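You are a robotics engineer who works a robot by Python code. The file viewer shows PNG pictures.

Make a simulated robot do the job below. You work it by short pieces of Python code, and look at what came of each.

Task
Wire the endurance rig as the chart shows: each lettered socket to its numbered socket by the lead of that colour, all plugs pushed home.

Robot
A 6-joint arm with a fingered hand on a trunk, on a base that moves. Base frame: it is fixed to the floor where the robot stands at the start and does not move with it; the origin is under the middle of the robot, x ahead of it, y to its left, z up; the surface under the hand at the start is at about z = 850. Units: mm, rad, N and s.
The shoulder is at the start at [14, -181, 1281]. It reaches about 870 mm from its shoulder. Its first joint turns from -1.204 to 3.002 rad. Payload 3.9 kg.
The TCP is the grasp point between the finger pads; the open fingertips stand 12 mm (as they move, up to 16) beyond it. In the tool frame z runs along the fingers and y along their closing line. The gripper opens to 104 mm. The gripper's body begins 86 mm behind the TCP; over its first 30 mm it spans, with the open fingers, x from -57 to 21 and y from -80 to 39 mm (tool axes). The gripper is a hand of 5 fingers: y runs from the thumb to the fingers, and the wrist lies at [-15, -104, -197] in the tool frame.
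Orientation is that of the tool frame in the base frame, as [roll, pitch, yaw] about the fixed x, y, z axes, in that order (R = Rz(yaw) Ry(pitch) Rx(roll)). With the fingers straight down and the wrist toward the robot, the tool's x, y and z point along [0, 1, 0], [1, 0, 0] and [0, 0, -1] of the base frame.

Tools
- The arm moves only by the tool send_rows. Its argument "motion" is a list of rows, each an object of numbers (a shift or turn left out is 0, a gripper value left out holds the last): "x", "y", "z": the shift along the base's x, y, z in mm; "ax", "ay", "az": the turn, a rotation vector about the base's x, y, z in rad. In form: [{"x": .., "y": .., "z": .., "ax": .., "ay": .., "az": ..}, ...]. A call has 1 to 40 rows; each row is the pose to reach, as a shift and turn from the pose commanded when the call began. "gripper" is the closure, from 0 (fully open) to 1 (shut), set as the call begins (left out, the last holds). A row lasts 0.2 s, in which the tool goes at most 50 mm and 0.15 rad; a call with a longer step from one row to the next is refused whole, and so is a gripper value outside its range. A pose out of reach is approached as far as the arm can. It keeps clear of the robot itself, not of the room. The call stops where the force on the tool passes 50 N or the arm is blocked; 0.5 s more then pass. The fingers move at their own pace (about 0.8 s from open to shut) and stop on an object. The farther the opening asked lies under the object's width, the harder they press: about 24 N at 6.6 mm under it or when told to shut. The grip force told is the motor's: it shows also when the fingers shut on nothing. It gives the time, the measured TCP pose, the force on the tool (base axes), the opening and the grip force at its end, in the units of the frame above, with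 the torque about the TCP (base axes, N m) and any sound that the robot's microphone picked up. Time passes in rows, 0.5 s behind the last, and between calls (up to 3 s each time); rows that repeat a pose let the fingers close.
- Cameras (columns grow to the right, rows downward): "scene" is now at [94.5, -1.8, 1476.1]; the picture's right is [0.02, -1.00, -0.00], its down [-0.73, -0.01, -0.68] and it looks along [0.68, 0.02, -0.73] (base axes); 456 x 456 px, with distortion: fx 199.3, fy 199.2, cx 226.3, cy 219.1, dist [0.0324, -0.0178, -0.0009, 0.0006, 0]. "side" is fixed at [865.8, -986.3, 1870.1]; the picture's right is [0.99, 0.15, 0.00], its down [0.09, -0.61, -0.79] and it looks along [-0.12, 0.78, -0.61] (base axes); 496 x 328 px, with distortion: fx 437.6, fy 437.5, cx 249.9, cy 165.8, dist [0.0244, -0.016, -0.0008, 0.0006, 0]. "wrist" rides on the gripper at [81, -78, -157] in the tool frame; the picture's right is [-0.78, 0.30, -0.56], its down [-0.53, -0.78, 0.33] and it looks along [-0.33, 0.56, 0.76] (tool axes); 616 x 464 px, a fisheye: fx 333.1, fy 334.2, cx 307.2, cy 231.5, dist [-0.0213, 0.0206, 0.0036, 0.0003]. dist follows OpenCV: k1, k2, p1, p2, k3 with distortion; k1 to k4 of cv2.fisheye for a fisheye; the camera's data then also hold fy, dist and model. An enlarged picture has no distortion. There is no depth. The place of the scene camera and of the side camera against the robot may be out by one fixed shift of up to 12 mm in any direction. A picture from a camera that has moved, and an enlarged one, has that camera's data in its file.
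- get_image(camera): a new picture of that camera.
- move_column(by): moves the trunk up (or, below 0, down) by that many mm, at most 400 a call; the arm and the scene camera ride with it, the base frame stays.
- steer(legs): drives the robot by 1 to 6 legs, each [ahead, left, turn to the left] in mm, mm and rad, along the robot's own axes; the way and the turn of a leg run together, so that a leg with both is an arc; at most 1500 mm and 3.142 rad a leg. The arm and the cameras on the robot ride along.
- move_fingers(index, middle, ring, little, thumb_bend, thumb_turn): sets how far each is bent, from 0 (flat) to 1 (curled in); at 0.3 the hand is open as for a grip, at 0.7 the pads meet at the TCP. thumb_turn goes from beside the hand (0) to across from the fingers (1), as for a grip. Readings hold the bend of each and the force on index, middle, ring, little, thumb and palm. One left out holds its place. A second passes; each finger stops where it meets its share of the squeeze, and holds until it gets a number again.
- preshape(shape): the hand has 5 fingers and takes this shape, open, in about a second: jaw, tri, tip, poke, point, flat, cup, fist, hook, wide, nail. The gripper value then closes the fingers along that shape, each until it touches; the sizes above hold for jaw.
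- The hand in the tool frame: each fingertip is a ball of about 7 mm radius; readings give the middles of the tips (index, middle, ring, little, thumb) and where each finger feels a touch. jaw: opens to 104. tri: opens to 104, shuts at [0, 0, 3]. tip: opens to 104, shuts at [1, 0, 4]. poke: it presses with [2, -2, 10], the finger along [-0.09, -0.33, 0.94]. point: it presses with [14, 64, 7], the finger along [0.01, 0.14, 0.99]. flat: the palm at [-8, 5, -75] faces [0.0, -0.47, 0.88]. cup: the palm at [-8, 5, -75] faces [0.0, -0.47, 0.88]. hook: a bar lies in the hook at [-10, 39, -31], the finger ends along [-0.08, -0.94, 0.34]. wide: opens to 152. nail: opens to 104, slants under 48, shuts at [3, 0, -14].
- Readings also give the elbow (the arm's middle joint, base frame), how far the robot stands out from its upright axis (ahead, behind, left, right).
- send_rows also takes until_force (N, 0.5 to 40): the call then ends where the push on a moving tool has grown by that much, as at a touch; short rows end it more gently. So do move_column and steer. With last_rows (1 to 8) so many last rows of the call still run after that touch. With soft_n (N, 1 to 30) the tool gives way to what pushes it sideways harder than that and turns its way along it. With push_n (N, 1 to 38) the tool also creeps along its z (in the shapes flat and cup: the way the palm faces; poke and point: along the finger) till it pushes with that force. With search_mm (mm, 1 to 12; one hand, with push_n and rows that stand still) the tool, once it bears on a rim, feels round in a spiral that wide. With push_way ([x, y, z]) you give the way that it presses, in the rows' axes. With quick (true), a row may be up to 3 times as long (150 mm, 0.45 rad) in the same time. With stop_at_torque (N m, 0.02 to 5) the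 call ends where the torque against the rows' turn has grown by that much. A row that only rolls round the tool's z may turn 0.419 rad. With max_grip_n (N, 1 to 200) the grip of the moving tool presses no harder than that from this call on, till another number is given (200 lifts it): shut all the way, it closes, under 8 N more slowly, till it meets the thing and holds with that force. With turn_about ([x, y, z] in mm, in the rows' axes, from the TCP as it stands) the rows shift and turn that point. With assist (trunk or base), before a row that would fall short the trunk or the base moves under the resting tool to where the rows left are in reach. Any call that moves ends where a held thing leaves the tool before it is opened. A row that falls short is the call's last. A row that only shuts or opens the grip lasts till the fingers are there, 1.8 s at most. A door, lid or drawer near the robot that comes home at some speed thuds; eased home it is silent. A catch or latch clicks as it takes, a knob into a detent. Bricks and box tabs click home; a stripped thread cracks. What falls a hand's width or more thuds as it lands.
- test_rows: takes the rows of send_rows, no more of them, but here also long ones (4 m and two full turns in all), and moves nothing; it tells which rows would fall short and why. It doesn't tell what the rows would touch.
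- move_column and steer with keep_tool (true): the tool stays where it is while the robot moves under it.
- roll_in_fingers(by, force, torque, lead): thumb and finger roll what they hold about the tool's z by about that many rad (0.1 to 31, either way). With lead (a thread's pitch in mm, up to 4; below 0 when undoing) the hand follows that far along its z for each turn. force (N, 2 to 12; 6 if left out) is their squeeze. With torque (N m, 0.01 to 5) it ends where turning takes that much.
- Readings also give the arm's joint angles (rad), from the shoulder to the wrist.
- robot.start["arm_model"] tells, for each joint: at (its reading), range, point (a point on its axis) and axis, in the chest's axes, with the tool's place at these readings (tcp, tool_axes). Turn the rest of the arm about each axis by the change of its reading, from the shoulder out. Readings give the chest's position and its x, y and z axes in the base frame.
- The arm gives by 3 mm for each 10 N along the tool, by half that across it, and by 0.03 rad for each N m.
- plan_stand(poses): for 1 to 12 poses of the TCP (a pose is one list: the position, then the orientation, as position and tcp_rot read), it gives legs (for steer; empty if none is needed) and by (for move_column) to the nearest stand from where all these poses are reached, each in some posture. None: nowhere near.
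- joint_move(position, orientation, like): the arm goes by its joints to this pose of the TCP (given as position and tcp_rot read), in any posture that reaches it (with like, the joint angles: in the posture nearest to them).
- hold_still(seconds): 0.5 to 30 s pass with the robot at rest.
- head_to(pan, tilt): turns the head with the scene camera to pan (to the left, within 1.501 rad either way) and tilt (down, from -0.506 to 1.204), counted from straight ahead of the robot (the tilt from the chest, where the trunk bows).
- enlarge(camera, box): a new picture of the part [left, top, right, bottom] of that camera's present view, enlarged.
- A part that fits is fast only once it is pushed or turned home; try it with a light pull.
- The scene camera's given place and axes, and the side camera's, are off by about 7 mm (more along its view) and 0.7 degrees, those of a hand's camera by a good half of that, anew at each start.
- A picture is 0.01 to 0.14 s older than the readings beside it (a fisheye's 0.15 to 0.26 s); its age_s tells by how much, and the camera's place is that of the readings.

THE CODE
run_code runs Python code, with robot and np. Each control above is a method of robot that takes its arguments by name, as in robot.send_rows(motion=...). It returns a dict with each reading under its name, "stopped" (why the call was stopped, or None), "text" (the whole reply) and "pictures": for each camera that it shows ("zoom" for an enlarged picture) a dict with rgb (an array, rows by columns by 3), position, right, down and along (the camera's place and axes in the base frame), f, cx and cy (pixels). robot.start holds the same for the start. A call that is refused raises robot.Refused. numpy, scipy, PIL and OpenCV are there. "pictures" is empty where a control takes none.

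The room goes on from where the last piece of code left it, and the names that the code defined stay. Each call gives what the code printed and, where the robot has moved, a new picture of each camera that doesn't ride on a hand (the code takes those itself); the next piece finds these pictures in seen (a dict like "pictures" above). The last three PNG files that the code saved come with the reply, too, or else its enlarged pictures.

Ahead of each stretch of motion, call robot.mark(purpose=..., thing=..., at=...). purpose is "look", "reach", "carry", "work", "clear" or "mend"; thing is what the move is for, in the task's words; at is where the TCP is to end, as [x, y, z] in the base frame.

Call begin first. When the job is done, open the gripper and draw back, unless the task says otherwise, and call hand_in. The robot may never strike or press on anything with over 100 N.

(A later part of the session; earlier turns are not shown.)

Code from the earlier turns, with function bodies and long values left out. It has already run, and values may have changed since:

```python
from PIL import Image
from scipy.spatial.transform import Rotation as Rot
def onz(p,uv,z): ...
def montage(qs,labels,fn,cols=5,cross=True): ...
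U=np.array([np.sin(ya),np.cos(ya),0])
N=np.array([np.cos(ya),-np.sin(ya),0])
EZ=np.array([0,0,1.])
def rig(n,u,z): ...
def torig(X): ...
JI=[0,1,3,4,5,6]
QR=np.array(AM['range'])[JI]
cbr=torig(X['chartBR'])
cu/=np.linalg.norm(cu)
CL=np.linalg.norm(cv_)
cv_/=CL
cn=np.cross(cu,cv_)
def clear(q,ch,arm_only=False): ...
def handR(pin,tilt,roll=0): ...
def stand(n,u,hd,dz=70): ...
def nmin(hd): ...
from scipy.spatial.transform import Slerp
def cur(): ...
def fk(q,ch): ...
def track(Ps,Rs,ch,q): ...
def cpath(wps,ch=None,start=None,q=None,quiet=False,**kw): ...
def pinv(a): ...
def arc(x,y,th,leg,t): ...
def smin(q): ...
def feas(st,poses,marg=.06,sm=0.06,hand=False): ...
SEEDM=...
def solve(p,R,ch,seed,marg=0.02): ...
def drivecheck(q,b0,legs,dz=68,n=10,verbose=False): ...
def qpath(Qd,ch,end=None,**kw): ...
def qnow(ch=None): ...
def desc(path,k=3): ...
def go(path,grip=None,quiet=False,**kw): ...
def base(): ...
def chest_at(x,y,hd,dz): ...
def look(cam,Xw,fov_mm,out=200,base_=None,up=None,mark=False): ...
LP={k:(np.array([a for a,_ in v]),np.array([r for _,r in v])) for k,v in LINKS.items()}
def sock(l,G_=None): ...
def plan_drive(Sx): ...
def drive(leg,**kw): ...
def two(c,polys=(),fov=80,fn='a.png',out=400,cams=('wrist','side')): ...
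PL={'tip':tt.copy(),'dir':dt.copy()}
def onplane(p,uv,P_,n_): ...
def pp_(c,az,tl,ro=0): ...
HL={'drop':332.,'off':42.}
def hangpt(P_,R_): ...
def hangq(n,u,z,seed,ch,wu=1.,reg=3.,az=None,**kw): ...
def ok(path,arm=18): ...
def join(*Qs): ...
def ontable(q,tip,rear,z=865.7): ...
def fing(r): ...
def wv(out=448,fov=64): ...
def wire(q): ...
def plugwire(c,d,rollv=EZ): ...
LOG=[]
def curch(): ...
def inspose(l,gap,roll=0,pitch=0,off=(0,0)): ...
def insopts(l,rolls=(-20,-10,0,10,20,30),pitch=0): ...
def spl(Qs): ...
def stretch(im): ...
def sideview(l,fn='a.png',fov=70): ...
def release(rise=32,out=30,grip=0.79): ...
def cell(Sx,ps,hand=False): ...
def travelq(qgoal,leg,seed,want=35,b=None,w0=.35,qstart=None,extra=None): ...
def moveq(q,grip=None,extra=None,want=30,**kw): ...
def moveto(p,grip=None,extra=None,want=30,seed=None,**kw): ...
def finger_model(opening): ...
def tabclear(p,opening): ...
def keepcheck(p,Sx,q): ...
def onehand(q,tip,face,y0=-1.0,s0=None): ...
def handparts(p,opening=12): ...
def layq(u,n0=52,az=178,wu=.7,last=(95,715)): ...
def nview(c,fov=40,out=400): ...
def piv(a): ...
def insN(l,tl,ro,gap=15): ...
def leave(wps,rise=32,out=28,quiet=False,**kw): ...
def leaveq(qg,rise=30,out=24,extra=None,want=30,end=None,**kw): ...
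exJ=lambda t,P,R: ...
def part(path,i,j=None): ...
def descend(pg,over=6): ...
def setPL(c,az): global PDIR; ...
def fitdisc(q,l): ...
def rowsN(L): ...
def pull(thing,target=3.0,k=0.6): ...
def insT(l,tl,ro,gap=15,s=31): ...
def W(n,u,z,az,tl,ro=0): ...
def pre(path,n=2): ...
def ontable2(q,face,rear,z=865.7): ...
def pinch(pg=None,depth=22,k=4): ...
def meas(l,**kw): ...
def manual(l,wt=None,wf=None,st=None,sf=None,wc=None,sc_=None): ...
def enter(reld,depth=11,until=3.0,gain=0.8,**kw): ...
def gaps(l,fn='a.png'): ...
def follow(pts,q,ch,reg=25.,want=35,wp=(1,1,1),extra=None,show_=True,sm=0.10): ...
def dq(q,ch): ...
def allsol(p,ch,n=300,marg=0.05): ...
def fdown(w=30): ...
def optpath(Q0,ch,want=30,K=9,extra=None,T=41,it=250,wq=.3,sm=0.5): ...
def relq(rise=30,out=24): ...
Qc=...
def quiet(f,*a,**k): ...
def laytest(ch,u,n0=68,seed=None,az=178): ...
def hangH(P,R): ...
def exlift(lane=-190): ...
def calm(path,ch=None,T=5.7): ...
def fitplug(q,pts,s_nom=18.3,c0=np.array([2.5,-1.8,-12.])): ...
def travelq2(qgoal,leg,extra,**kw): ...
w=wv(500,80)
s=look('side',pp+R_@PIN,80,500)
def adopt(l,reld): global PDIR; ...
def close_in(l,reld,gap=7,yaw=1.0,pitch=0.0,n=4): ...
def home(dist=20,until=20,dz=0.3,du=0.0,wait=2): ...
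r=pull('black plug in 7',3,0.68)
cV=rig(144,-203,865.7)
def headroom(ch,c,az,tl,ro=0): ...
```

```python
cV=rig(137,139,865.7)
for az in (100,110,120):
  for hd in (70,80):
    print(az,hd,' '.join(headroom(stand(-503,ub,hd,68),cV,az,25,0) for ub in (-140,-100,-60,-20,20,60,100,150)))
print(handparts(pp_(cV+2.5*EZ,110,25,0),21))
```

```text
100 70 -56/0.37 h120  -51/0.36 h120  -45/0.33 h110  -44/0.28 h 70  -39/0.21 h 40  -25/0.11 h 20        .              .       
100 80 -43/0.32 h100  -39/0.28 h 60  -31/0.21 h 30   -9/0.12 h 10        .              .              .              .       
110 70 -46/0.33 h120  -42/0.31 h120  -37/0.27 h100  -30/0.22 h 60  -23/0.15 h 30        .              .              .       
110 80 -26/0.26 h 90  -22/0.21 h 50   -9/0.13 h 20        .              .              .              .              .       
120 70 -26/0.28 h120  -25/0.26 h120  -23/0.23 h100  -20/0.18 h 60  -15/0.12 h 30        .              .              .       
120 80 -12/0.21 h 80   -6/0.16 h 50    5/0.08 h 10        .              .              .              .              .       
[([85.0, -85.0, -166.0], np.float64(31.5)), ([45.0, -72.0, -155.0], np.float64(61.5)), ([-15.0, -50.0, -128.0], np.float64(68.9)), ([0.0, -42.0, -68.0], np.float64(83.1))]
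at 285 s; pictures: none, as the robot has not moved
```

```python
cV=rig(144,-203,865.7); res_=[]
for dz in (68,40,15):
  for hd in (66,72,78):
    for ub in (-130,-70,-10,50):
      c=stand(-503,ub,hd,dz); ps=[];ks=[]
      for az in (-90,-80,-72):
        for tl in (14,20,26):
          ps.append(pp_(cV+2.5*EZ,az,tl,4)); ks.append((az,tl))
      cc,q=feas(c,ps,sm=0.07)
      for k,a,x in zip(ks,cc,q):
        if a>0: res_.append((round(a),dz,hd,ub,k,clear(x,c,True),round(smin(x)[0],2)))
res_.sort(key=lambda r:-r[0])
for r_ in res_[:25]: print(r_)
print([r_ for r_ in res_ if r_[1]==68][:5])
print(torig(cbr),cu,cv_,cn,CL,{k:v[1] for k,v in LP.items()})
```

```text
(36, 68, 66, 50, (-72, 14), (36, 'chart', 4), np.float64(0.11))
(36, 68, 72, 50, (-72, 14), (36, 'chart', 4), np.float64(0.11))
(36, 68, 78, 50, (-72, 14), (36, 'chart', 4), np.float64(0.12))
(36, 40, 72, 50, (-72, 14), (36, 'chart', 4), np.float64(0.09))
(35, 68, 66, -10, (-72, 14), (35, 'chart', 4), np.float64(0.13))
(35, 68, 78, -10, (-72, 14), (35, 'chart', 4), np.float64(0.12))
(35, 40, 66, 50, (-72, 14), (35, 'chart', 4), np.float64(0.11))
(34, 68, 66, -70, (-72, 14), (34, 'chart', 4), np.float64(0.14))
(34, 68, 72, -10, (-72, 14), (34, 'chart', 4), np.float64(0.13))
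(34, 40, 66, -10, (-72, 14), (34, 'chart', 4), np.float64(0.13))
(34, 40, 72, -10, (-72, 14), (34, 'chart', 4), np.float64(0.1))
(33, 68, 72, -130, (-72, 14), (33, 'chart', 4), np.float64(0.15))
(33, 68, 72, -70, (-72, 14), (33, 'chart', 4), np.float64(0.14))
(33, 68, 78, -70, (-72, 14), (33, 'chart', 4), np.float64(0.13))
(33, 40, 66, -70, (-72, 14), (33, 'chart', 4), np.float64(0.15))
(33, 40, 78, -70, (-72, 14), (33, 'chart', 4), np.float64(0.08))
(33, 15, 66, -10, (-72, 14), (33, 'chart', 4), np.float64(0.11))
(32, 68, 66, 50, (-72, 20), (32, 'chart', 4), np.float64(0.12))
(32, 68, 78, -130, (-72, 14), (32, 'chart', 4), np.float64(0.14))
(32, 40, 72, -130, (-72, 14), (32, 'chart', 4), np.float64(0.15))
(32, 40, 72, -70, (-72, 14), (32, 'chart', 4), np.float64(0.13))
(32, 40, 78, -130, (-72, 14), (32, 'chart', 4), np.float64(0.12))
(32, 15, 66, -70, (-72, 14), (32, 'chart', 4), np.float64(0.14))
(32, 15, 72, -70, (-72, 14), (32, 'chart', 4), np.float64(0.08))
(31, 68, 66, -130, (-80, 14), (31, 'chart', 4), np.float64(0.1))
[(36, 68, 66, 50, (-72, 14), (36, 'chart', 4), np.float64(0.11)), (36, 68, 72, 50, (-72, 14), (36, 'chart', 4), np.float64(0.11)), (36, 68, 78, 50, (-72, 14), (36, 'chart', 4), np.float64(0.12)), (35, 68, 66, -10, (-72, 14), (35, 'chart', 4), np.float64(0.13)), (35, 68, 78, -10, (-72, 14), (35, 'chart', 4), np.float64(0.12))]
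[-548.54 -105.15  855.71] [0.03 1.   0.  ] [ 0.5  -0.02  0.86] [ 0.86 -0.03 -0.5 ] 299.3596111918895 {1: array([42, 42, 42, 42, 42, 42, 42]), 2: array([54, 54, 48, 48, 48]), 3: array([31, 31, 31, 31, 31, 31, 43, 43]), 4: array([45, 45, 42, 42, 42])}
at 285 s; pictures: none, as the robot has not moved
```

```python
qs=look('side',cV,110,550); Image.fromarray(stretch(qs['rgb'])).save('a.png')
for az,tl in ((-80,18),(-76,18),(-76,22),(-72,22)):
  for hd in (70,74):
    print(az,tl,hd,' '.join(headroom(stand(-504,ub,hd,68),cV,az,tl,4) for ub in (-40,0,40,75,108)))
```

```text
-80 18 70  24/0.12 h 70   25/0.11 h 60   26/0.10 h 60   26/0.07 h 60        .       
-80 18 74  23/0.12 h 50   24/0.11 h 50   25/0.10 h 40   26/0.08 h 40        .       
-76 18 70  27/0.13 h 70   27/0.12 h 50   28/0.11 h 50   29/0.10 h 50        .       
-76 18 74  26/0.13 h 50   27/0.12 h 40   28/0.11 h 40   29/0.10 h 40        .       
-76 22 70  23/0.13 h 70   24/0.12 h 60   24/0.11 h 50   25/0.10 h 50   26/0.08 h 50 
-76 22 74  23/0.13 h 50   23/0.12 h 40   24/0.12 h 40   25/0.10 h 40   26/0.08 h 40 
-72 22 70  29/0.14 h 70   29/0.13 h 50   30/0.12 h 50   30/0.12 h 40   31/0.10 h 40 
-72 22 74  28/0.14 h 50   29/0.13 h 40   29/0.12 h 30   30/0.12 h 30   31/0.11 h 30
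at 285 s; pictures: a.png
```

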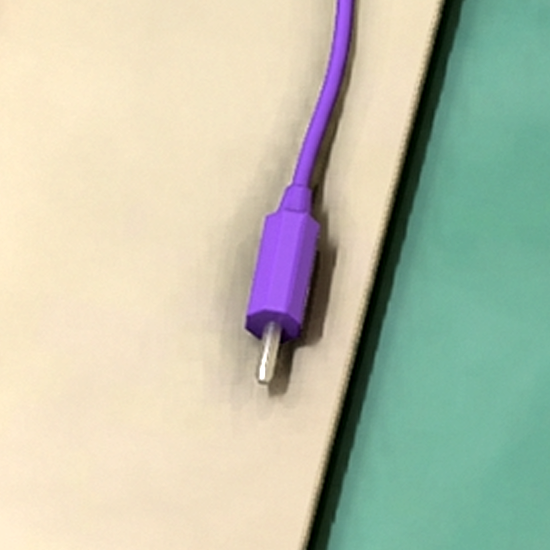

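```python
cV,azV=ontable(qs,(264,383),(299,186)); print(torig(onz(qs,(376,270),859.6)),torig(onz(qs,(340,400),859.6)))
PL['tip']=np.array([29.5,-1.5,-1.5]); PL['dir']=np.array([np.cos(.36),0,np.sin(.36)]); PDIR=PL['dir']; HL.update(drop=325.,off=30.)
for Sx in [(-504,70,76),(-504,85,75),(-504,100,74),(-504,120,72),(-504,147,70),(-504,50,78),(-504,30,80)]:
    c=stand(*Sx,68); p=pp_(cV+2.5*EZ,-75,21,4); cc,q=feas(c,[p],sm=0)
    print(Sx,'pick',headroom(c,cV,-75,21,4),q[0].round(2),'| H',[cell(c,[inspose('H',g_,ro,0) for g_ in (15,-22)]) for ro in (5,12)],'| 6',[cell(c,[insT('6',28,ro,g_) for g_ in (15,-22)]) for ro in (0,10)],'| p2',cell(c,[pp_(rig(68,280,868),185,28,0)]),'| lay',laytest(c,275,50)[0])
```

```text
len 49.2 centre [ 145.6 -202.3  865.7] az -87.9
[ 163.3  -192.82  859.6 ] [ 161.67 -225.74  859.6 ]
(-504, 70, 76) pick  26/0.11 h 30  [-0.7   1.17  0.86  1.61 -1.46 -2.8 ] | H [' 12/0.22', ' -6/0.25'] | 6 [' 41/0.17', ' 34/0.19'] | p2 -20/0.19 | lay [0, 0, 0, 0]
(-504, 85, 75) pick  26/0.10 h 30  [-0.66  1.16  0.82  1.56 -1.47 -2.84] | H [' 17/0.21', ' -1/0.24'] | 6 [' 41/0.16', ' 39/0.18'] | p2 -18/0.20 | lay [0, 0, 0, 0]
(-504, 100, 74) pick  27/0.09 h 40  [-0.6   1.14  0.77  1.5  -1.49 -2.88] | H [' 24/0.19', '  2/0.23'] | 6 [' 41/0.15', ' 41/0.17'] | p2 -17/0.20 | lay [0, 0, 0, 0]
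(-504, 120, 72) pick       .        [-0.48  1.11  0.67  1.38 -1.52 -2.94] | H [' 24/0.19', '  1/0.23'] | 6 [' 41/0.15', ' 41/0.17'] | p2 -18/0.20 | lay [0, 0, 0, 0]
(-504, 147, 70) pick       .        [-0.24  1.05  0.44  1.16 -1.54 -2.94] | H [' 34/0.16', '  8/0.21'] | 6 [' 41/0.14', ' 41/0.16'] | p2 -16/0.21 | lay [0, 0, 0, 0]
(-504, 50, 78) pick  25/0.12 h 30  [-0.77  1.2   0.91  1.68 -1.42 -2.76] | H [' 12/0.22', ' -6/0.25'] | 6 [' 41/0.17', ' 36/0.20'] | p2 -18/0.19 | lay [0, 0, 0, 0]
(-504, 30, 80) pick  25/0.12 h 20  [-0.83  1.22  0.94  1.75 -1.39 -2.73] | H [' 13/0.23', ' -5/0.25'] | 6 [' 41/0.17', ' 38/0.20'] | p2 -17/0.18 | lay [0, 0, 0, 0]
at 285 s; pictures: none, as the robot has not moved
```

```python
for Sx in [(-504,95,77),(-504,85,77),(-504,100,76),(-504,70,79)]:
    c=stand(*Sx,68); p=pp_(cV+2.5*EZ,-76,21,4); cc,q=feas(c,[p],sm=0)
    print(Sx,'pick',headroom(c,cV,-76,21,4),q[0].round(2),'| H',[cell(c,[inspose('H',g_,ro,0) for g_ in (15,-22)]) for ro in (5,10)],'| 6',[cell(c,[insT('6',28,ro,g_) for g_ in (15,-22)]) for ro in (0,10)],'| p2',[cell(c,[pp_(rig(62,260,868),a_,28,0)]) for a_ in (170,185)],'| lay',laytest(c,258,50)[0])
```

```text
(-504, 95, 77) pick  26/0.09 h 30  [-0.69  1.14  0.75  1.61 -1.45 -2.88] | H [' 59/0.11', ' 44/0.16'] | 6 [' 41/0.10', ' 41/0.11'] | p2 [' 53/0.20', ' 10/0.20'] | lay [13, 2, 0, 0]
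(-504, 85, 77) pick  25/0.10 h 30  [-0.71  1.15  0.79  1.62 -1.45 -2.85] | H [' 50/0.15', ' 28/0.19'] | 6 [' 41/0.12', ' 41/0.14'] | p2 [' 48/0.21', '  4/0.20'] | lay [7, 0, 0, 0]
(-504, 100, 76) pick  26/0.09 h 40  [-0.65  1.13  0.73  1.57 -1.47 -2.89] | H [' 59/0.13', ' 35/0.17'] | 6 [' 41/0.11', ' 41/0.13'] | p2 [' 49/0.21', '  6/0.21'] | lay [10, 0, 0, 0]
(-504, 70, 79) pick  25/0.11 h 30  [-0.79  1.17  0.83  1.71 -1.41 -2.82] | H [' 59/0.14', ' 36/0.18'] | 6 [' 41/0.11', ' 41/0.13'] | p2 [' 53/0.21', '  9/0.20'] | lay [9, 0, 0, 0]
at 285 s; pictures: none, as the robot has not moved
```

```python
pp,R_=cur(); SV=(-504,92,77)
pth=pre(cpath([(pp+N*12+EZ*2,R_),W(46,325,922,180,31,6),W(60,305,934,178,30,8),W(72,268,945,178,28,8)],v=26,acc=6,v0=5,v1=6)); desc(pth,2); print(smin(pth[2]).round(2))
robot.mark(purpose='clear',thing='black plug in socket 7',at=pth[0][-1].tolist())
r=go(ok(pth),grip=0.83); fing(r)
leg=plan_drive(SV)
s=look('side',rig(90,330,930),300,600); Image.fromarray(stretch(s['rgb'])).save('a.png')
```

```text
rows 12 arm 50 rig@0 | hand 21 rig@0 | marg 0.00 j3@11 | smin 0.01@11 | dq 0.15 | err 0.060 | q [-0.82  1.72  1.29  2.86 -0.85 -1.07]
   0 [ 13. 327. 911.] pin az 177 el 3
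   2 [ 13. 327. 911.] pin az 177 el 3
   4 [ 30. 327. 914.] pin az 178 el 3
   6 [ 52. 320. 927.] pin az 179 el 4
   8 [ 66. 290. 939.] pin az 178 el 2
   10 [ 71. 275. 944.] pin az 178 el 1
   12 [ 72. 269. 945.] pin az 178 el 1
   13 [ 72. 268. 945.] pin az 178 el 1
[0.15 0.15 0.15 0.16 0.17 0.18 0.17 0.14 0.11 0.08 0.06 0.04 0.02 0.01]
Traceback (most recent call last):
  File "code204", line 4, in <module>
    r=go(ok(pth),grip=0.83); fing(r)
         ~~^^^^^
  File "code64", line 7, in ok
    if not good: raise RuntimeError('path not ok: clear %.0f smin %.2f err %.1f'%(c.min(),smin(Q).min(),e))
                 ^^^^^^^^^^^^^^^^^^^^^^^^^^^^^^^^^^^^^^^^^^^^^^^^^^^^^^^^^^^^^^^^^^^^^^^^^^^^^^^^^^^^^^^^^^
RuntimeError: path not ok: clear 50 smin 0.01 err 9.5
at 285 s; pictures: none, as the robot has not moved
```

```python
leg=plan_drive(SV); ch=curch(); ch2=chest_at(*arc(*base(),leg,1),68)
Qx=cpath([(pp+N*12+EZ*2,R_),W(46,325,922,180,31,6),W(62,303,934,180,30,10)],quiet=True,v=2,v0=2,v1=2)[2]; dq(Qx[-1],ch); dq(Qx[-1],ch2); print(drivecheck(Qx[-1],base(),[leg]))
pg=pp_(cV+2.5*EZ-4*pinv(azV),-76,21,4); hov=(pg[0]+EZ*32-N*6,pg[1]); cc,q=feas(ch2,[hov],sm=0); qh=q[0]; dq(qh,ch2)
Qo=optpath(np.array([Qx[-1],qh]),ch2,want=32,extra=lambda t,P,R:(np.maximum(np.minimum(925,P[:,-1:,2]+(1-t)*400)-P[...,2],0)**2).sum(1)/100,K=8)
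for q in Qo[::12]: dq(q,ch2)
```

```text
leg [-52.96, -15.608, 0.05] gaps [18, 18, 17, 17, 16, 16, 15] ((16, 'rig', 5, np.float64(1.0)), 15, 173)
[ 62. 303. 934.] az  178 el   9 z [-0.5 -0.2 -0.9] [-0.27  1.3   1.37  2.06 -1.08 -0.55] (70, 'rig', 5) [0.15]
[ 60. 274. 935.] az -179 el   9 z [-0.5 -0.2 -0.9] [-0.27  1.3   1.37  2.06 -1.08 -0.55] (66, 'rig', 5) [0.15]
((66, 'rig', 5, np.float64(1.0)), 15, 173)
[ 146. -180.  880.] az  -76 el  -2 z [ 0.2 -0.3 -0.9] [-1.09  1.37  0.99  2.04 -1.25 -2.83] (43, 'chart', 4) [0.1]
cost 7.5 59
[ 60. 274. 935.] az -179 el   9 z [-0.5 -0.2 -0.9] [-0.27  1.3   1.37  2.06 -1.08 -0.55] (66, 'rig', 5) [0.15]
[ 65. 241. 932.] az -171 el   8 z [-0.5 -0.2 -0.9] [-0.31  1.32  1.33  2.1  -1.17 -0.72] (65, 'rig', 5) [0.14]
[ 70. 206. 930.] az -163 el   8 z [-0.4 -0.3 -0.9] [-0.35  1.35  1.28  2.13 -1.25 -0.88] (65, 'rig', 5) [0.13]
[ 76. 172. 927.] az -155 el   8 z [-0.4 -0.4 -0.9] [-0.39  1.37  1.24  2.16 -1.32 -1.05] (65, 'rig', 5) [0.13]
[ 81. 137. 926.] az -148 el   8 z [-0.3 -0.4 -0.9] [-0.44  1.38  1.21  2.17 -1.39 -1.22] (63, 'chart', 4) [0.12]
[ 88. 102. 926.] az -140 el   9 z [-0.3 -0.4 -0.9] [-0.5   1.4   1.17  2.18 -1.45 -1.38] (56, 'chart', 4) [0.11]
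[ 94.  67. 925.] az -132 el   9 z [-0.2 -0.5 -0.9] [-0.56  1.41  1.13  2.18 -1.5  -1.55] (50, 'chart', 4) [0.1]
[ 99.  32. 925.] az -125 el   9 z [-0.2 -0.5 -0.9] [-0.62  1.42  1.1   2.18 -1.55 -1.73] (44, 'chart', 4) [0.1]
[106.  -4. 926.] az -117 el   9 z [-0.1 -0.5 -0.9] [-0.68  1.43  1.06  2.16 -1.58 -1.9 ] (39, 'chart', 4) [0.09]
[111. -40. 926.] az -110 el   9 z [-0.1 -0.5 -0.9] [-0.75  1.42  1.03  2.14 -1.6  -2.07] (36, 'chart', 4) [0.09]
[116. -75. 925.] az -103 el   8 z [-0.1 -0.5 -0.9] [-0.81  1.42  1.    2.11 -1.61 -2.25] (33, 'chart', 4) [0.09]
[ 123. -111.  926.] az  -95 el   7 z [-0.1 -0.5 -0.9] [-0.88  1.41  0.96  2.08 -1.61 -2.43] (32, 'chart', 4) [0.08]
[ 133. -144.  918.] az  -88 el   4 z [ 0.  -0.4 -0.9] [-0.97  1.41  0.95  2.06 -1.52 -2.61] (34, 'chart', 4) [0.08]
[ 144. -173.  889.] az  -79 el  -1 z [ 0.1 -0.3 -0.9] [-1.07  1.38  0.98  2.05 -1.31 -2.79] (40, 'chart', 4) [0.09]
at 285 s; pictures: none, as the robot has not moved
```

```python
pth=pre(qpath(Qx,ch,v=22,acc=6,v0=5,v1=6))
robot.mark(purpose='clear',thing='black plug in socket 7',at=pth[0][-1].tolist())
r=go(ok(pth),grip=0.83); fing(r)
robot.mark(purpose='reach',thing='purple lead',at=pg[0].tolist())
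r=drive(plan_drive(SV))
s=look('side',rig(100,300,920),320,640); Image.fromarray(stretch(s['rgb'])).save('a.png')
```

```text
rows 7 arm 50 rig@0 | hand 21 rig@0 | marg 0.69 j3@1 | smin 0.15@0 | dq 0.13 | err 0.000 | q [-0.27  1.3   1.37  2.06 -1.08 -0.55]
t=288.8 rig [ 66.  303.2 932. ] F(n,u,z) [-0.1  0.1 -0.1] w 17.9 g 0.2 q [-0.27  1.3   1.37  2.05 -1.08 -0.55] stop: None
  tips [3.4, 17.0, -13.2] [2.6, -16.9, -15.0] f 0.0 0.0 []
leg [-52.972, -15.292, 0.05] gaps [18, 18, 17, 17, 16, 16, 15] ((68, 'rig', 5, np.float64(0.9)), 15, 173)
t=290.4 rig [ 58.3 276.3 933.3] F(n,u,z) [-0.  -0.9 -0.4] w 17.9 g 0.0 q [-0.28  1.3   1.38  2.06 -1.07 -0.55] stop: None
stand [-505.   91.] 77.0 gap [ 16. 229.]
at 290 s; pictures: scene, side, a.png
```

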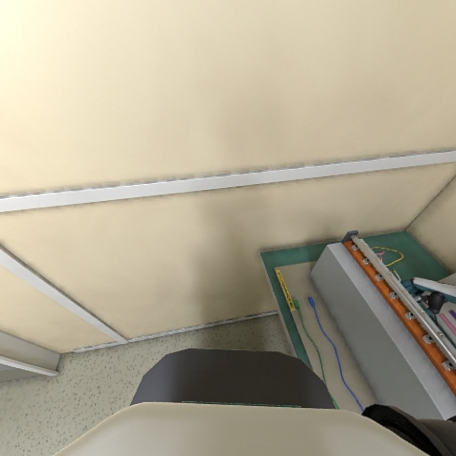

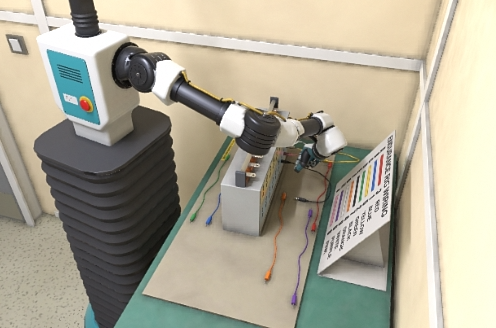

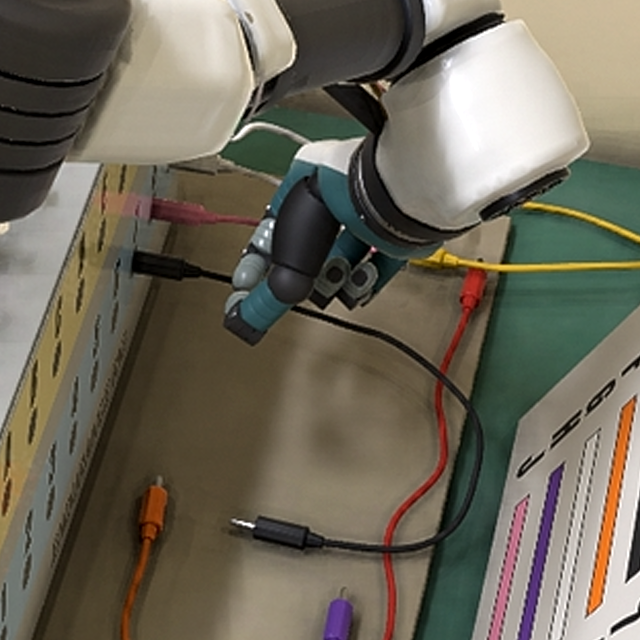

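```python
ch=curch(); qh=solve(*hov,ch,qh); Qo2=optpath(np.vstack([qnow(),Qo[10:-10:10],qh]),ch,want=32,extra=lambda t,P,R:(np.maximum(np.minimum(925,P[:,-1:,2]+(1-t)*400)-P[...,2],0)**2).sum(1)/100,K=8)
pth=ok(qpath(Qo2,ch,end=hov,v0=6,v1=5)); r=go(pth,grip=0.77); fing(r)
QQ=two(cV,plugwire(cV,pinv(azV)),fov=100,out=500)
```

```text
cost 7.9 66
rows 19 arm 32 chart@13 | hand 32 chart@13 | marg 0.02 j0@18 | smin 0.08@14 | dq 0.16 | err 0.000 | q [-1.13  1.36  0.98  2.04 -1.26 -2.84]
t=294.9 rig [ 140.7 -200.8  885.5] F(n,u,z) [-0.1 -0.1 -0.2] w 22.5 g 0.1 q [-1.14  1.37  0.98  2.04 -1.25 -2.84] stop: None
  tips [2.0, 18.9, -13.6] [2.1, -20.3, -15.3] f 0.1 0.0 []
at 295 s; pictures: scene, side, a.png
```

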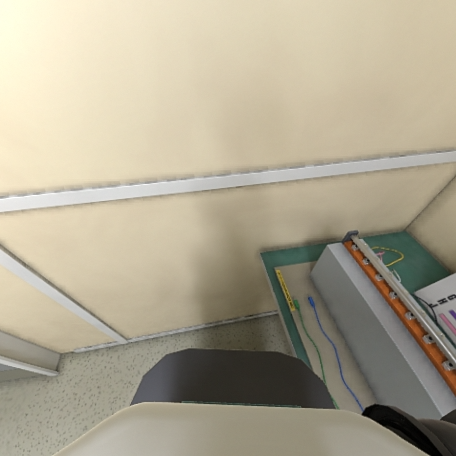

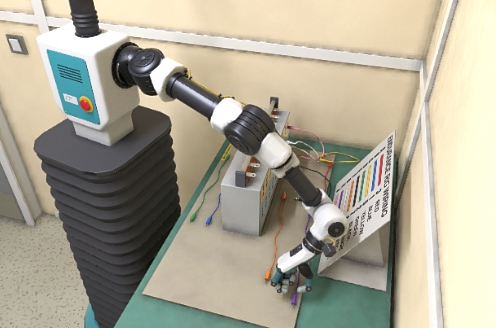

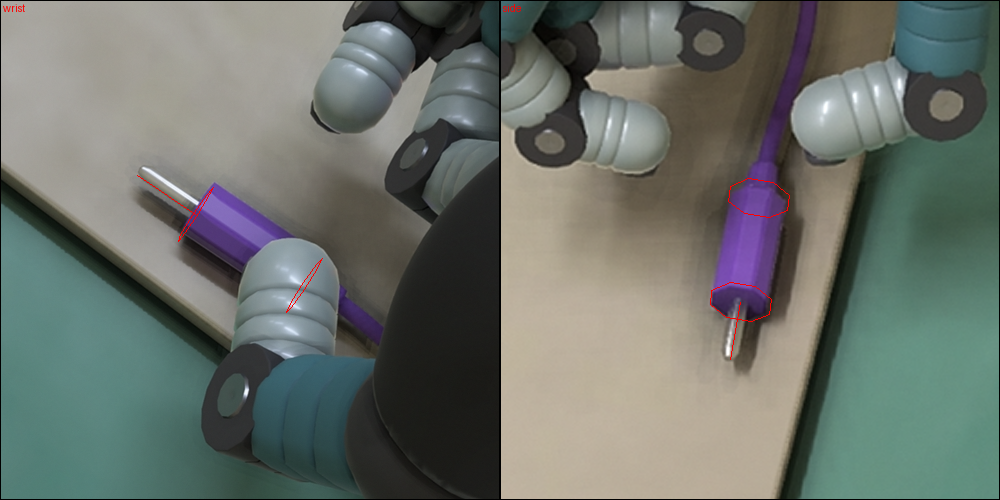

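```python
cV2,azV2=ontable2(QQ[0],(200,211),(340,304))
pg=pp_(cV2+2.5*EZ-3.5*pinv(azV2),-77,21,2); cc,q=feas(curch(),[pg],sm=0); print(cc,q,smin(q))
pth=ok(cpath([(pg[0]+EZ*14,pg[1])],v=12,v0=6,v1=5)); r=go(pth)
r=pinch(pg)
QQ=two(cV2,[],fov=70,out=450)
```

```text
len 33.7 centre [ 144.6 -202.   865.7] az -88.2
[-99.] [[-0.51  1.1   0.6   1.47 -1.55 -2.94]] [0.05]
rows 4 arm 25 chart@3 | hand 25 chart@3 | marg 0.11 j5@3 | smin 0.08@3 | dq 0.16 | err 0.000 | q [-0.69  1.17  0.74  1.64 -1.51 -2.89]
t=295.9 rig [ 144.4 -202.3  868.6] F(n,u,z) [ 0.1  0.2 -0.3] w 22.5 g 0.1 q [-0.67  1.16  0.72  1.63 -1.52 -2.9 ] stop: None
t=297.6 rig [ 147.  -201.   853.2] F(n,u,z) [-0.6 -1.2 -0.8] w 24.0 g 0.0 q [-0.49  1.09  0.58  1.45 -1.55 -2.96] stop: stopped in row 6: the force on the tool changed by as much as was asked; the commanded pose now lies on the row's line, as far along as the tool got
tip heights [866.82 868.95]
t=300.0 rig [ 147.1 -200.4  852.5] F(n,u,z) [0.2 0.  2.8] w 7.2 g 5.9 q [-0.46  1.08  0.56  1.43 -1.56 -2.97] stop: None
  tips [4.1, 8.8, -14.4] [2.9, -12.8, -15.1] f 5.8 6.7 ['touch: [[4.9, 4.9, -12.4], -, -, -, [2.1, -8.1, -14.2]]']
at 300 s; pictures: scene, side, a.png
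```

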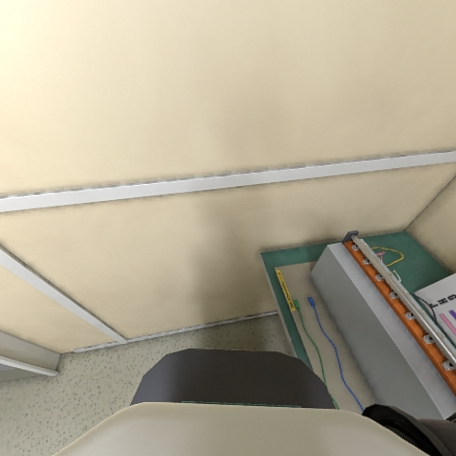

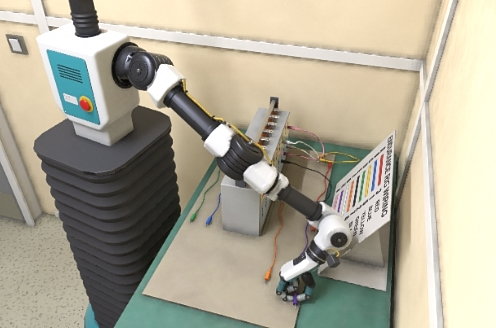

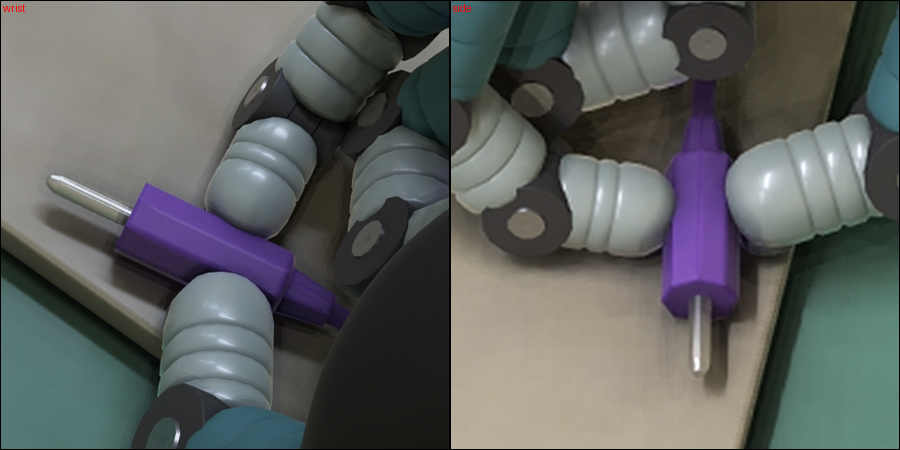

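```python
c_,a_=ontable(QQ[0],(47,180),(333,316)); setPL(c_,a_); HL.update(drop=325.,off=32.)
ch=curch(); pp,R_=cur()
Ql=cpath([(pp+EZ*12+U*1,R_),(pp+EZ*26+U*10-N*3,R_)],quiet=True,v=2,v0=2,v1=2)[2]; dq(Ql[-1],ch)
seed=np.array([0.3,1.2,1.1,1.7,-1.7,-1.8])
for az in (-90,-120,-150):
    qA=hangq(130,135,875,seed,ch,az=az)
```

```text
len 48.5 centre [ 150.7 -201.5  865.7] az -80.9
PL [31.7 -1.7 -1.9] [0.93 0.07 0.36] pinch from face 17.5 c [  2.3  -4.  -13.1]
[ 144. -190.  879.] az  -81 el   0 z [ 0.1 -0.3 -0.9] [-0.85  1.25  0.86  1.79 -1.45 -2.83] (31, 'chart', 4) [0.1]
hang [139. 185. 837.] tcp [ 101.  225. 1165.] az 119 el 9 [ 0.18  1.47  1.05  2.06 -1.98  0.71] (62, 'wall', 4) [0.08]
hang [139. 185. 837.] tcp [ 102.  226. 1164.] az 118 el 8 [ 0.18  1.47  1.05  2.06 -1.98  0.72] (61, 'wall', 4) [0.08]
hang [139. 184. 837.] tcp [ 102.  226. 1164.] az 118 el 7 [ 0.18  1.47  1.05  2.06 -1.98  0.74] (61, 'wall', 4) [0.08]
at 300 s; pictures: none, as the robot has not moved
```

```python
for az in (-60,-90,-120,-150):
  for tl in (10,30,50):
    R=handR(pinv(az),tl,0); H,_=hangpt(np.zeros((1,3)),R[None]); tcp=rig(130,135,875)-rig(*H[0]); 
    print(az,tl,torig(tcp).round(0),[(x.round(2).tolist(),clear(x,ch)[0],round(smin(x)[0],2)) for x in allsol((tcp,R),ch,80,0.0)])
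```

```text
-60 10 [ 152.   90. 1177.] []
-60 30 [ 154.   85. 1194.] []
-60 50 [ 154.   87. 1212.] []
-90 10 [ 126.   85. 1177.] []
-90 30 [ 126.   80. 1194.] []
-90 50 [ 126.   81. 1212.] []
-120 10 [ 102.   94. 1177.] []
-120 30 [  99.   89. 1194.] []
-120 50 [ 100.   90. 1212.] []
-150 10 [  85.  113. 1177.] []
-150 30 [  80.  111. 1194.] []
-150 50 [  82.  111. 1212.] []
at 300 s; pictures: none, as the robot has not moved
```

```python
qB=hangq(135,250,895,Qc[1],ch,az=180,wu=.5)
def exrise(t,P,R):
    hp,d,ex=hangH(P,R); el=np.degrees(np.arcsin(d[...,2])); w=np.clip((hp[...,2]-720)/80,0,1)
    c=(w*(hp[...,0]-138)**2).sum(1)/600+(np.maximum(-15-el,0)**2+np.maximum(el-40,0)**2).sum(1)/60
    c+=(np.maximum(np.minimum(935,P[:,:1,2]+t*500)-P[...,2],0)**2).sum(1)/100+(w*np.maximum(hp[...,1]-255,0)**2).sum(1)/600
    return c
Qu=optpath(np.vstack([Ql[-1],Qo2[-30:30:-20],qB]),ch,want=30,extra=exrise,K=9)
for q in Qu[::10]: print(hangpt(*fk(q,ch))[0][0].round(0),end=' '); dq(q,ch)
```

```text
hang [135. 263. 894.] tcp [  86.  279. 1236.] az 153 el 33 [ 0.43  1.44  1.08  2.22 -1.91  0.23] (72, 'wall', 4) [0.1]
cost 11.9 82
[ 135. -137.  568.] [ 144. -190.  879.] az  -81 el   0 z [ 0.1 -0.3 -0.9] [-0.85  1.25  0.86  1.79 -1.45 -2.83] (31, 'chart', 4) [0.1]
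[ 137. -101.  597.] [ 139. -156.  913.] az  -88 el   6 z [ 0.  -0.5 -0.9] [-0.84  1.33  0.92  1.86 -1.59 -2.63] (30, 'chart', 4) [0.09]
[135. -67. 614.] [ 130. -122.  935.] az  -95 el  11 z [-0.  -0.5 -0.8] [-0.78  1.37  0.95  1.9  -1.7  -2.43] (30, 'chart', 4) [0.08]
[134. -34. 621.] [122. -88. 944.] az -103 el  14 z [-0.1 -0.6 -0.8] [-0.69  1.38  0.96  1.93 -1.77 -2.23] (30, 'chart', 4) [0.09]
[134.  -2. 628.] [115. -54. 953.] az -111 el  16 z [-0.1 -0.6 -0.8] [-0.61  1.38  0.97  1.96 -1.82 -2.04] (32, 'chart', 4) [0.09]
[134.  29. 640.] [108. -20. 966.] az -119 el  18 z [-0.2 -0.6 -0.8] [-0.52  1.39  0.98  2.   -1.86 -1.85] (35, 'chart', 4) [0.09]
[135.  59. 653.] [103.  13. 981.] az -127 el  20 z [-0.3 -0.6 -0.7] [-0.44  1.39  0.99  2.04 -1.89 -1.65] (39, 'chart', 4) [0.09]
[136.  87. 667.] [ 99.  47. 996.] az -135 el  21 z [-0.3 -0.6 -0.7] [-0.36  1.4   1.    2.08 -1.9  -1.46] (44, 'chart', 4) [0.09]
[137. 115. 683.] [  95.   79. 1014.] az -143 el  22 z [-0.4 -0.6 -0.7] [-0.28  1.41  1.01  2.12 -1.91 -1.27] (51, 'chart', 4) [0.1]
[138. 141. 701.] [  91.  112. 1034.] az -152 el  23 z [-0.5 -0.6 -0.7] [-0.21  1.42  1.02  2.15 -1.91 -1.08] (59, 'chart', 4) [0.1]
[138. 165. 722.] [  88.  142. 1056.] az -160 el  25 z [-0.5 -0.5 -0.7] [-0.12  1.42  1.03  2.18 -1.91 -0.89] (70, 'chart', 4) [0.1]
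[138. 187. 745.] [  87.  171. 1081.] az -168 el  26 z [-0.6 -0.5 -0.6] [-0.04  1.43  1.03  2.2  -1.91 -0.7 ] (73, 'wall', 4) [0.1]
[138. 207. 771.] [  85.  198. 1108.] az -176 el  28 z [-0.7 -0.4 -0.6] [ 0.05  1.43  1.04  2.22 -1.91 -0.51] (72, 'wall', 4) [0.1]
[138. 225. 799.] [  85.  223. 1137.] az  176 el  30 z [-0.7 -0.4 -0.6] [ 0.14  1.43  1.04  2.23 -1.91 -0.32] (71, 'wall', 4) [0.1]
[138. 240. 828.] [  86.  244. 1168.] az  168 el  31 z [-0.8 -0.3 -0.5] [ 0.24  1.43  1.05  2.23 -1.91 -0.13] (69, 'wall', 4) [0.1]
[138. 253. 861.] [  86.  264. 1202.] az  160 el  32 z [-0.8 -0.2 -0.5] [ 0.33  1.44  1.06  2.22 -1.91  0.06] (69, 'wall', 4) [0.1]
at 300 s; pictures: none, as the robot has not moved
```

```python
robot.mark(purpose='carry',thing='purple lead to socket H',at=inspose('H',15,8,0)[0].tolist())
pth=pre(qpath(join(Ql,Qu),ch,v=34,acc=3,v0=6,v1=4),2); ok(pth)
r=go(pth,grip=1.0,max_grip_n=200); fing(r)
H=hangpt(*fk(qnow(),curch()))[0][0]; print(H)
s=look('side',rig(120,230,930),320,500); w=wv(500,80); w['rgb']=wire(w); montage([s,w],['s','w'],'a.png',2)
```

```text
rows 32 arm 18 chart@0 | hand 18 table@0 | marg 0.03 j5@1 | smin 0.04@0 | dq 0.16 | err 0.000 | q [ 0.43  1.44  1.08  2.22 -1.91  0.23]
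Traceback (most recent call last):
  File "code212", line 2, in <module>
    pth=pre(qpath(join(Ql,Qu),ch,v=34,acc=3,v0=6,v1=4),2); ok(pth)
                                                           ~~^^^^^
  File "code64", line 7, in ok
    if not good: raise RuntimeError('path not ok: clear %.0f smin %.2f err %.1f'%(c.min(),smin(Q).min(),e))
                 ^^^^^^^^^^^^^^^^^^^^^^^^^^^^^^^^^^^^^^^^^^^^^^^^^^^^^^^^^^^^^^^^^^^^^^^^^^^^^^^^^^^^^^^^^^
RuntimeError: path not ok: clear 18 smin 0.04 err 0.0
at 300 s; pictures: none, as the robot has not moved
```

```python
ok(part(pth,4))
r=go(pth,grip=1.0,max_grip_n=200); fing(r)
H=hangpt(*fk(qnow(),curch()))[0][0]; print(H)
s=look('side',rig(120,230,930),320,500); w=wv(500,80); w['rgb']=wire(w); montage([s,w],['s','w'],'a.png',2)
```

```text
t=307.6 rig [  83.8  279.3 1235.2] F(n,u,z) [ 0.6 -0.  -0.9] w 4.3 g 24.3 q [ 0.37  1.47  1.09  2.27 -1.88  0.22] stop: None
  tips [3.5, 8.6, -14.2] [2.9, -11.7, -16.0] f 21.8 20.7 ['touch: [[4.2, 4.0, -12.0], -, -, -, [3.0, -6.8, -12.6]]']
[133.16 263.37 892.36]
at 310 s; pictures: scene, side, a.png
```

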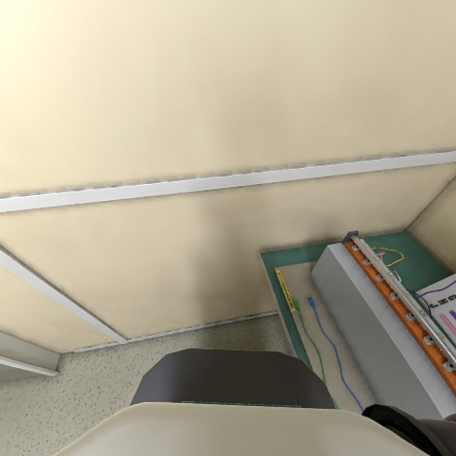

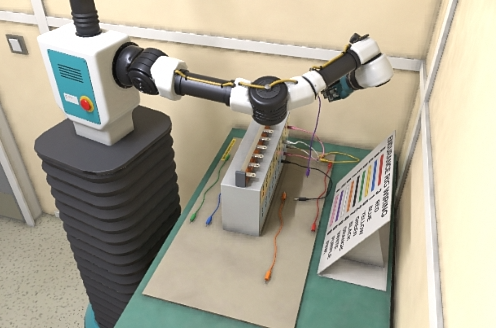

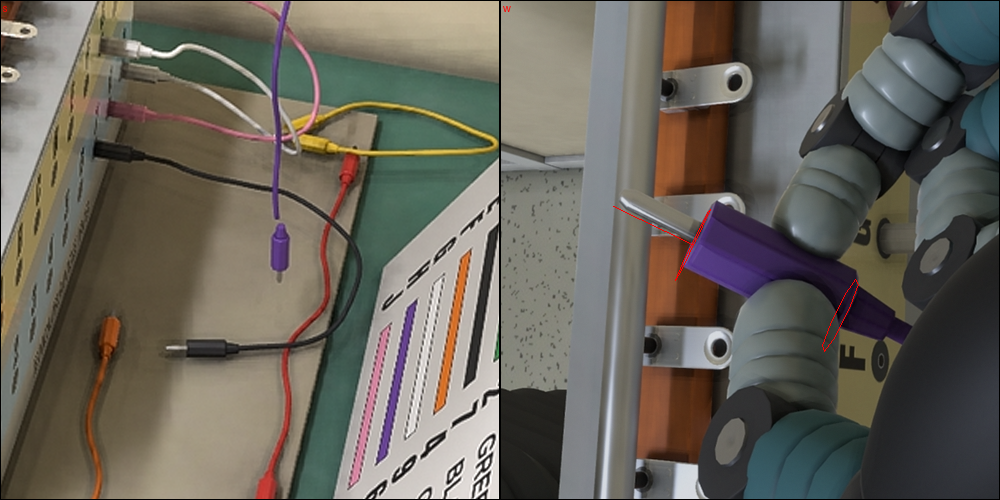

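```python
for u in (240,252,263,275): print(u,torig(onplane(s,(279,282),rig(0,u,0),U)).round(0))
t_,d_=fitplug(w,{0:(122,195),14:(197,238),48:(392,325)},17.5)
PL['tip'],PL['dir']=t_,d_; PDIR=d_; print(hangpt(*fk(qnow(),curch())))
s2=look('side',rig(*H)+EZ*20,120,360); Image.fromarray(s2['rgb']).save('b.png')
```

```text
240 [140. 240. 899.]
252 [140. 252. 889.]
263 [139. 263. 880.]
275 [138. 275. 870.]
tilt 20.6 yaw 3.5 from face 16.6 off [ 0.2 -0.5] tip [31.1  0.3 -1.7] res [-1.7  2.4  2.8 -2.9 -1.3  0.6  1.9 -0.3  0.3 -0.8]
(array([[133.06, 263.75, 892.  ]]), array([[-0.7 ,  0.44,  0.56]]))
at 314 s; pictures: b.png
```

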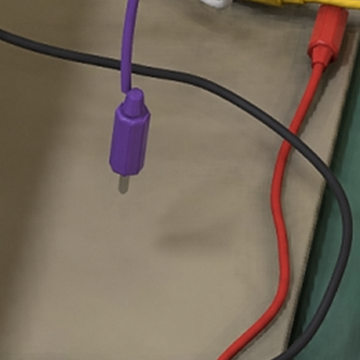

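```python
HL.update(drop=332.,off=26.); ch=curch(); q=qnow(); QH=[q]
for n,u,z in ((85,262,886),(44,262,880)): q=hangq(n,u,z,q,ch,az=170); QH.append(q)
pth=calm(qpath(spl(QH),ch,v=22,acc=14,v0=18,v1=18)); r=go(ok(pth))
H=hangpt(*fk(qnow(),curch()))[0][0]; print(H)
s=look('side',rig(*H)+EZ*20,160,480); Image.fromarray(s['rgb']).save('a.png')
```

```text
hang [ 86. 269. 884.] tcp [  39.  277. 1232.] az 159 el 31 [ 0.31  1.49  1.28  2.3  -1.92  0.3 ] (111, 'wall', 4) [0.1]
hang [ 44. 269. 878.] tcp [  -4.  271. 1223.] az 166 el 27 [ 0.25  1.5   1.47  2.31 -1.92  0.34] (133, 'bar', 5) [0.1]
rows 6 arm 72 wall@0 | hand 72 wall@0 | marg 0.09 j4@5 | smin 0.09@0 | dq 0.08 | err 0.000 | q [ 0.25  1.5   1.47  2.31 -1.92  0.34]
rows 12 arm 72 wall@0 | hand 72 wall@0 | marg 0.09 j4@11 | smin 0.09@0 | dq 0.06 | err 0.000 | q [ 0.25  1.5   1.47  2.31 -1.92  0.34]
t=320.6 rig [  -3.2  270.5 1223.4] F(n,u,z) [-0.6 -0.2 -0.7] w 4.3 g 23.7 q [ 0.25  1.51  1.47  2.31 -1.92  0.33] stop: None
[ 44.95 268.93 877.81]
at 321 s; pictures: scene, side, a.png
```

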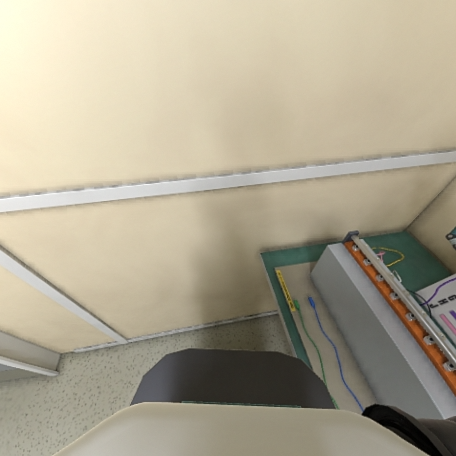

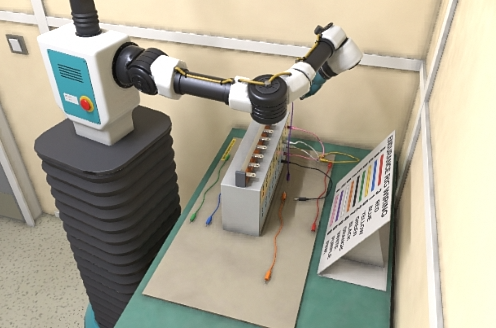

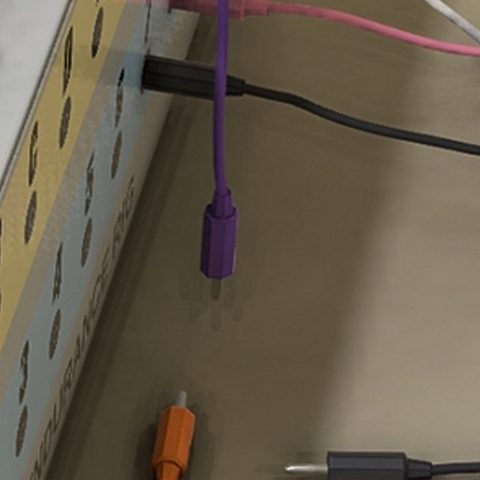

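```python
ch=curch(); q=qnow(); QH=[q]
for n,u,z in ((58,264,850),(108,252,797),(135,250,740)): q=hangq(n,u,z,q,ch,az=172); QH.append(q)
pth=ok(qpath(spl(QH),ch,v=20,acc=3,v0=4,v1=5)); r=go(pth); fing(r)
s=look('side',rig(90,270,900),300,600); Image.fromarray(s['rgb']).save('a.png')
insopts('H',(0,5,8,12))
```

```text
hang [ 58. 264. 850.] tcp [  10.  262. 1194.] az 171 el 26 [ 0.2   1.49  1.45  2.25 -1.91  0.19] (123, 'bar', 5) [0.1]
hang [108. 252. 797.] tcp [  58.  251. 1134.] az 171 el 18 [ 0.13  1.44  1.35  2.05 -1.84  0.  ] (120, 'wall', 4) [0.1]
hang [135. 250. 740.] tcp [  85.  249. 1072.] az 171 el 14 [ 0.09  1.37  1.28  1.9  -1.72 -0.14] (109, 'wall', 4) [0.12]
rows 14 arm 109 bar@13 | hand 109 bar@13 | marg 0.09 j4@1 | smin 0.10@0 | dq 0.05 | err 0.000 | q [ 0.09  1.37  1.28  1.9  -1.72 -0.14]
t=324.3 rig [  84.9  251.1 1071.8] F(n,u,z) [ 0.8  0.5 -0.1] w 4.3 g 23.5 q [ 0.1   1.35  1.28  1.88 -1.73 -0.14] stop: None
  tips [3.5, 8.6, -14.2] [3.0, -12.5, -14.9] f 22.8 21.5 ['touch: [[3.6, 3.9, -10.4], -, -, -, [2.9, -7.0, -13.0]]']
roll 0 arm [82. 65.] hand [41. 12.] smin [0.15 0.1 ] marg [0.93 0.81]
roll 5 arm [57. 68.] hand [41. 12.] smin [0.17 0.14] marg [0.92 0.81]
roll 8 arm [43. 59.] hand [41. 12.] smin [0.19 0.17] marg [0.82 0.83]
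roll 12 arm [26. 36.] hand [26. 12.] smin [0.21 0.19] marg [0.68 0.77]
at 325 s; pictures: scene, side, a.png
```

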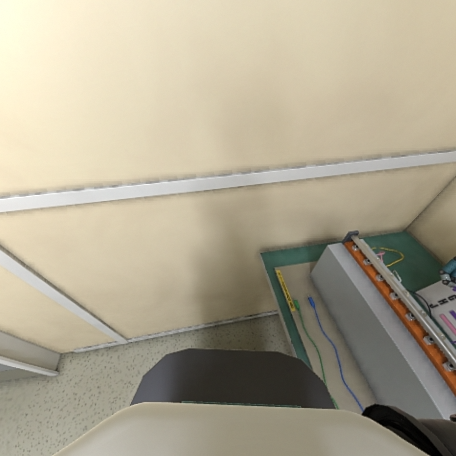

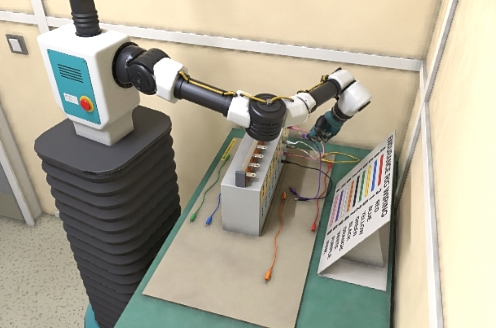

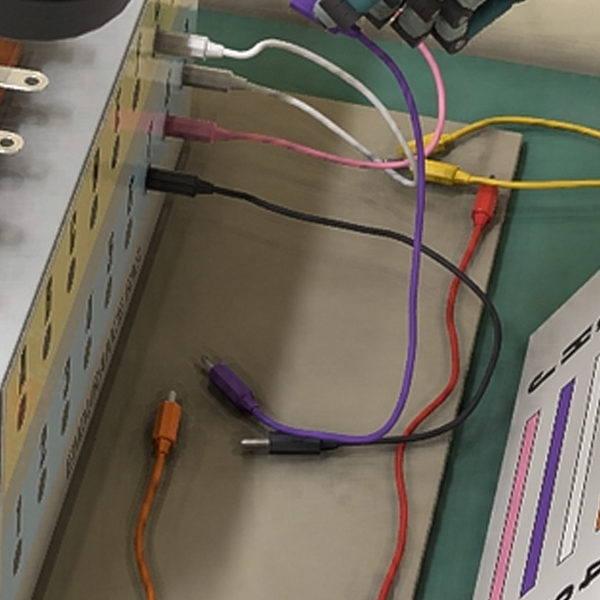

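```python
pa=inspose('H',16,8,0); pp,R_=cur(); sl=Slerp([0,1],Rot.from_matrix([R_,pa[1]]))
pth=cpath([(rig(100,310,1072),sl(.3).as_matrix()),(rig(88,365,1055),sl(.7).as_matrix()),(pa[0]+N*14+EZ*36,pa[1])],v=24,acc=4,v0=5,v1=5); print(smin(pth[2]).round(2))
r=go(ok(pth)); fing(r)
s=look('side',rig(90,300,920),300,600); w=look('wrist',sock('H')+N*50,170,600); montage([s,w],['s','w'],'a.png',2)
```

```text
rows 13 arm 43 bar@7 | hand 43 bar@7 | marg 0.17 j4@4 | smin 0.12@0 | dq 0.14 | err 0.000 | q [ 0.06  1.24  1.54  1.71 -1.23 -0.24]
[0.12 0.13 0.14 0.15 0.16 0.17 0.18 0.19 0.19 0.18 0.17 0.17 0.16]
t=327.4 rig [  59.9  371.1 1028.8] F(n,u,z) [ 0.   0.6 -0.5] w 4.4 g 23.3 q [ 0.05  1.25  1.55  1.72 -1.22 -0.24] stop: None
  tips [3.5, 8.6, -14.2] [3.0, -12.5, -14.9] f 22.8 21.2 ['touch: [[3.6, 3.1, -10.6], -, -, -, [2.2, -8.2, -14.3]]']
at 327 s; pictures: scene, side, a.png
```

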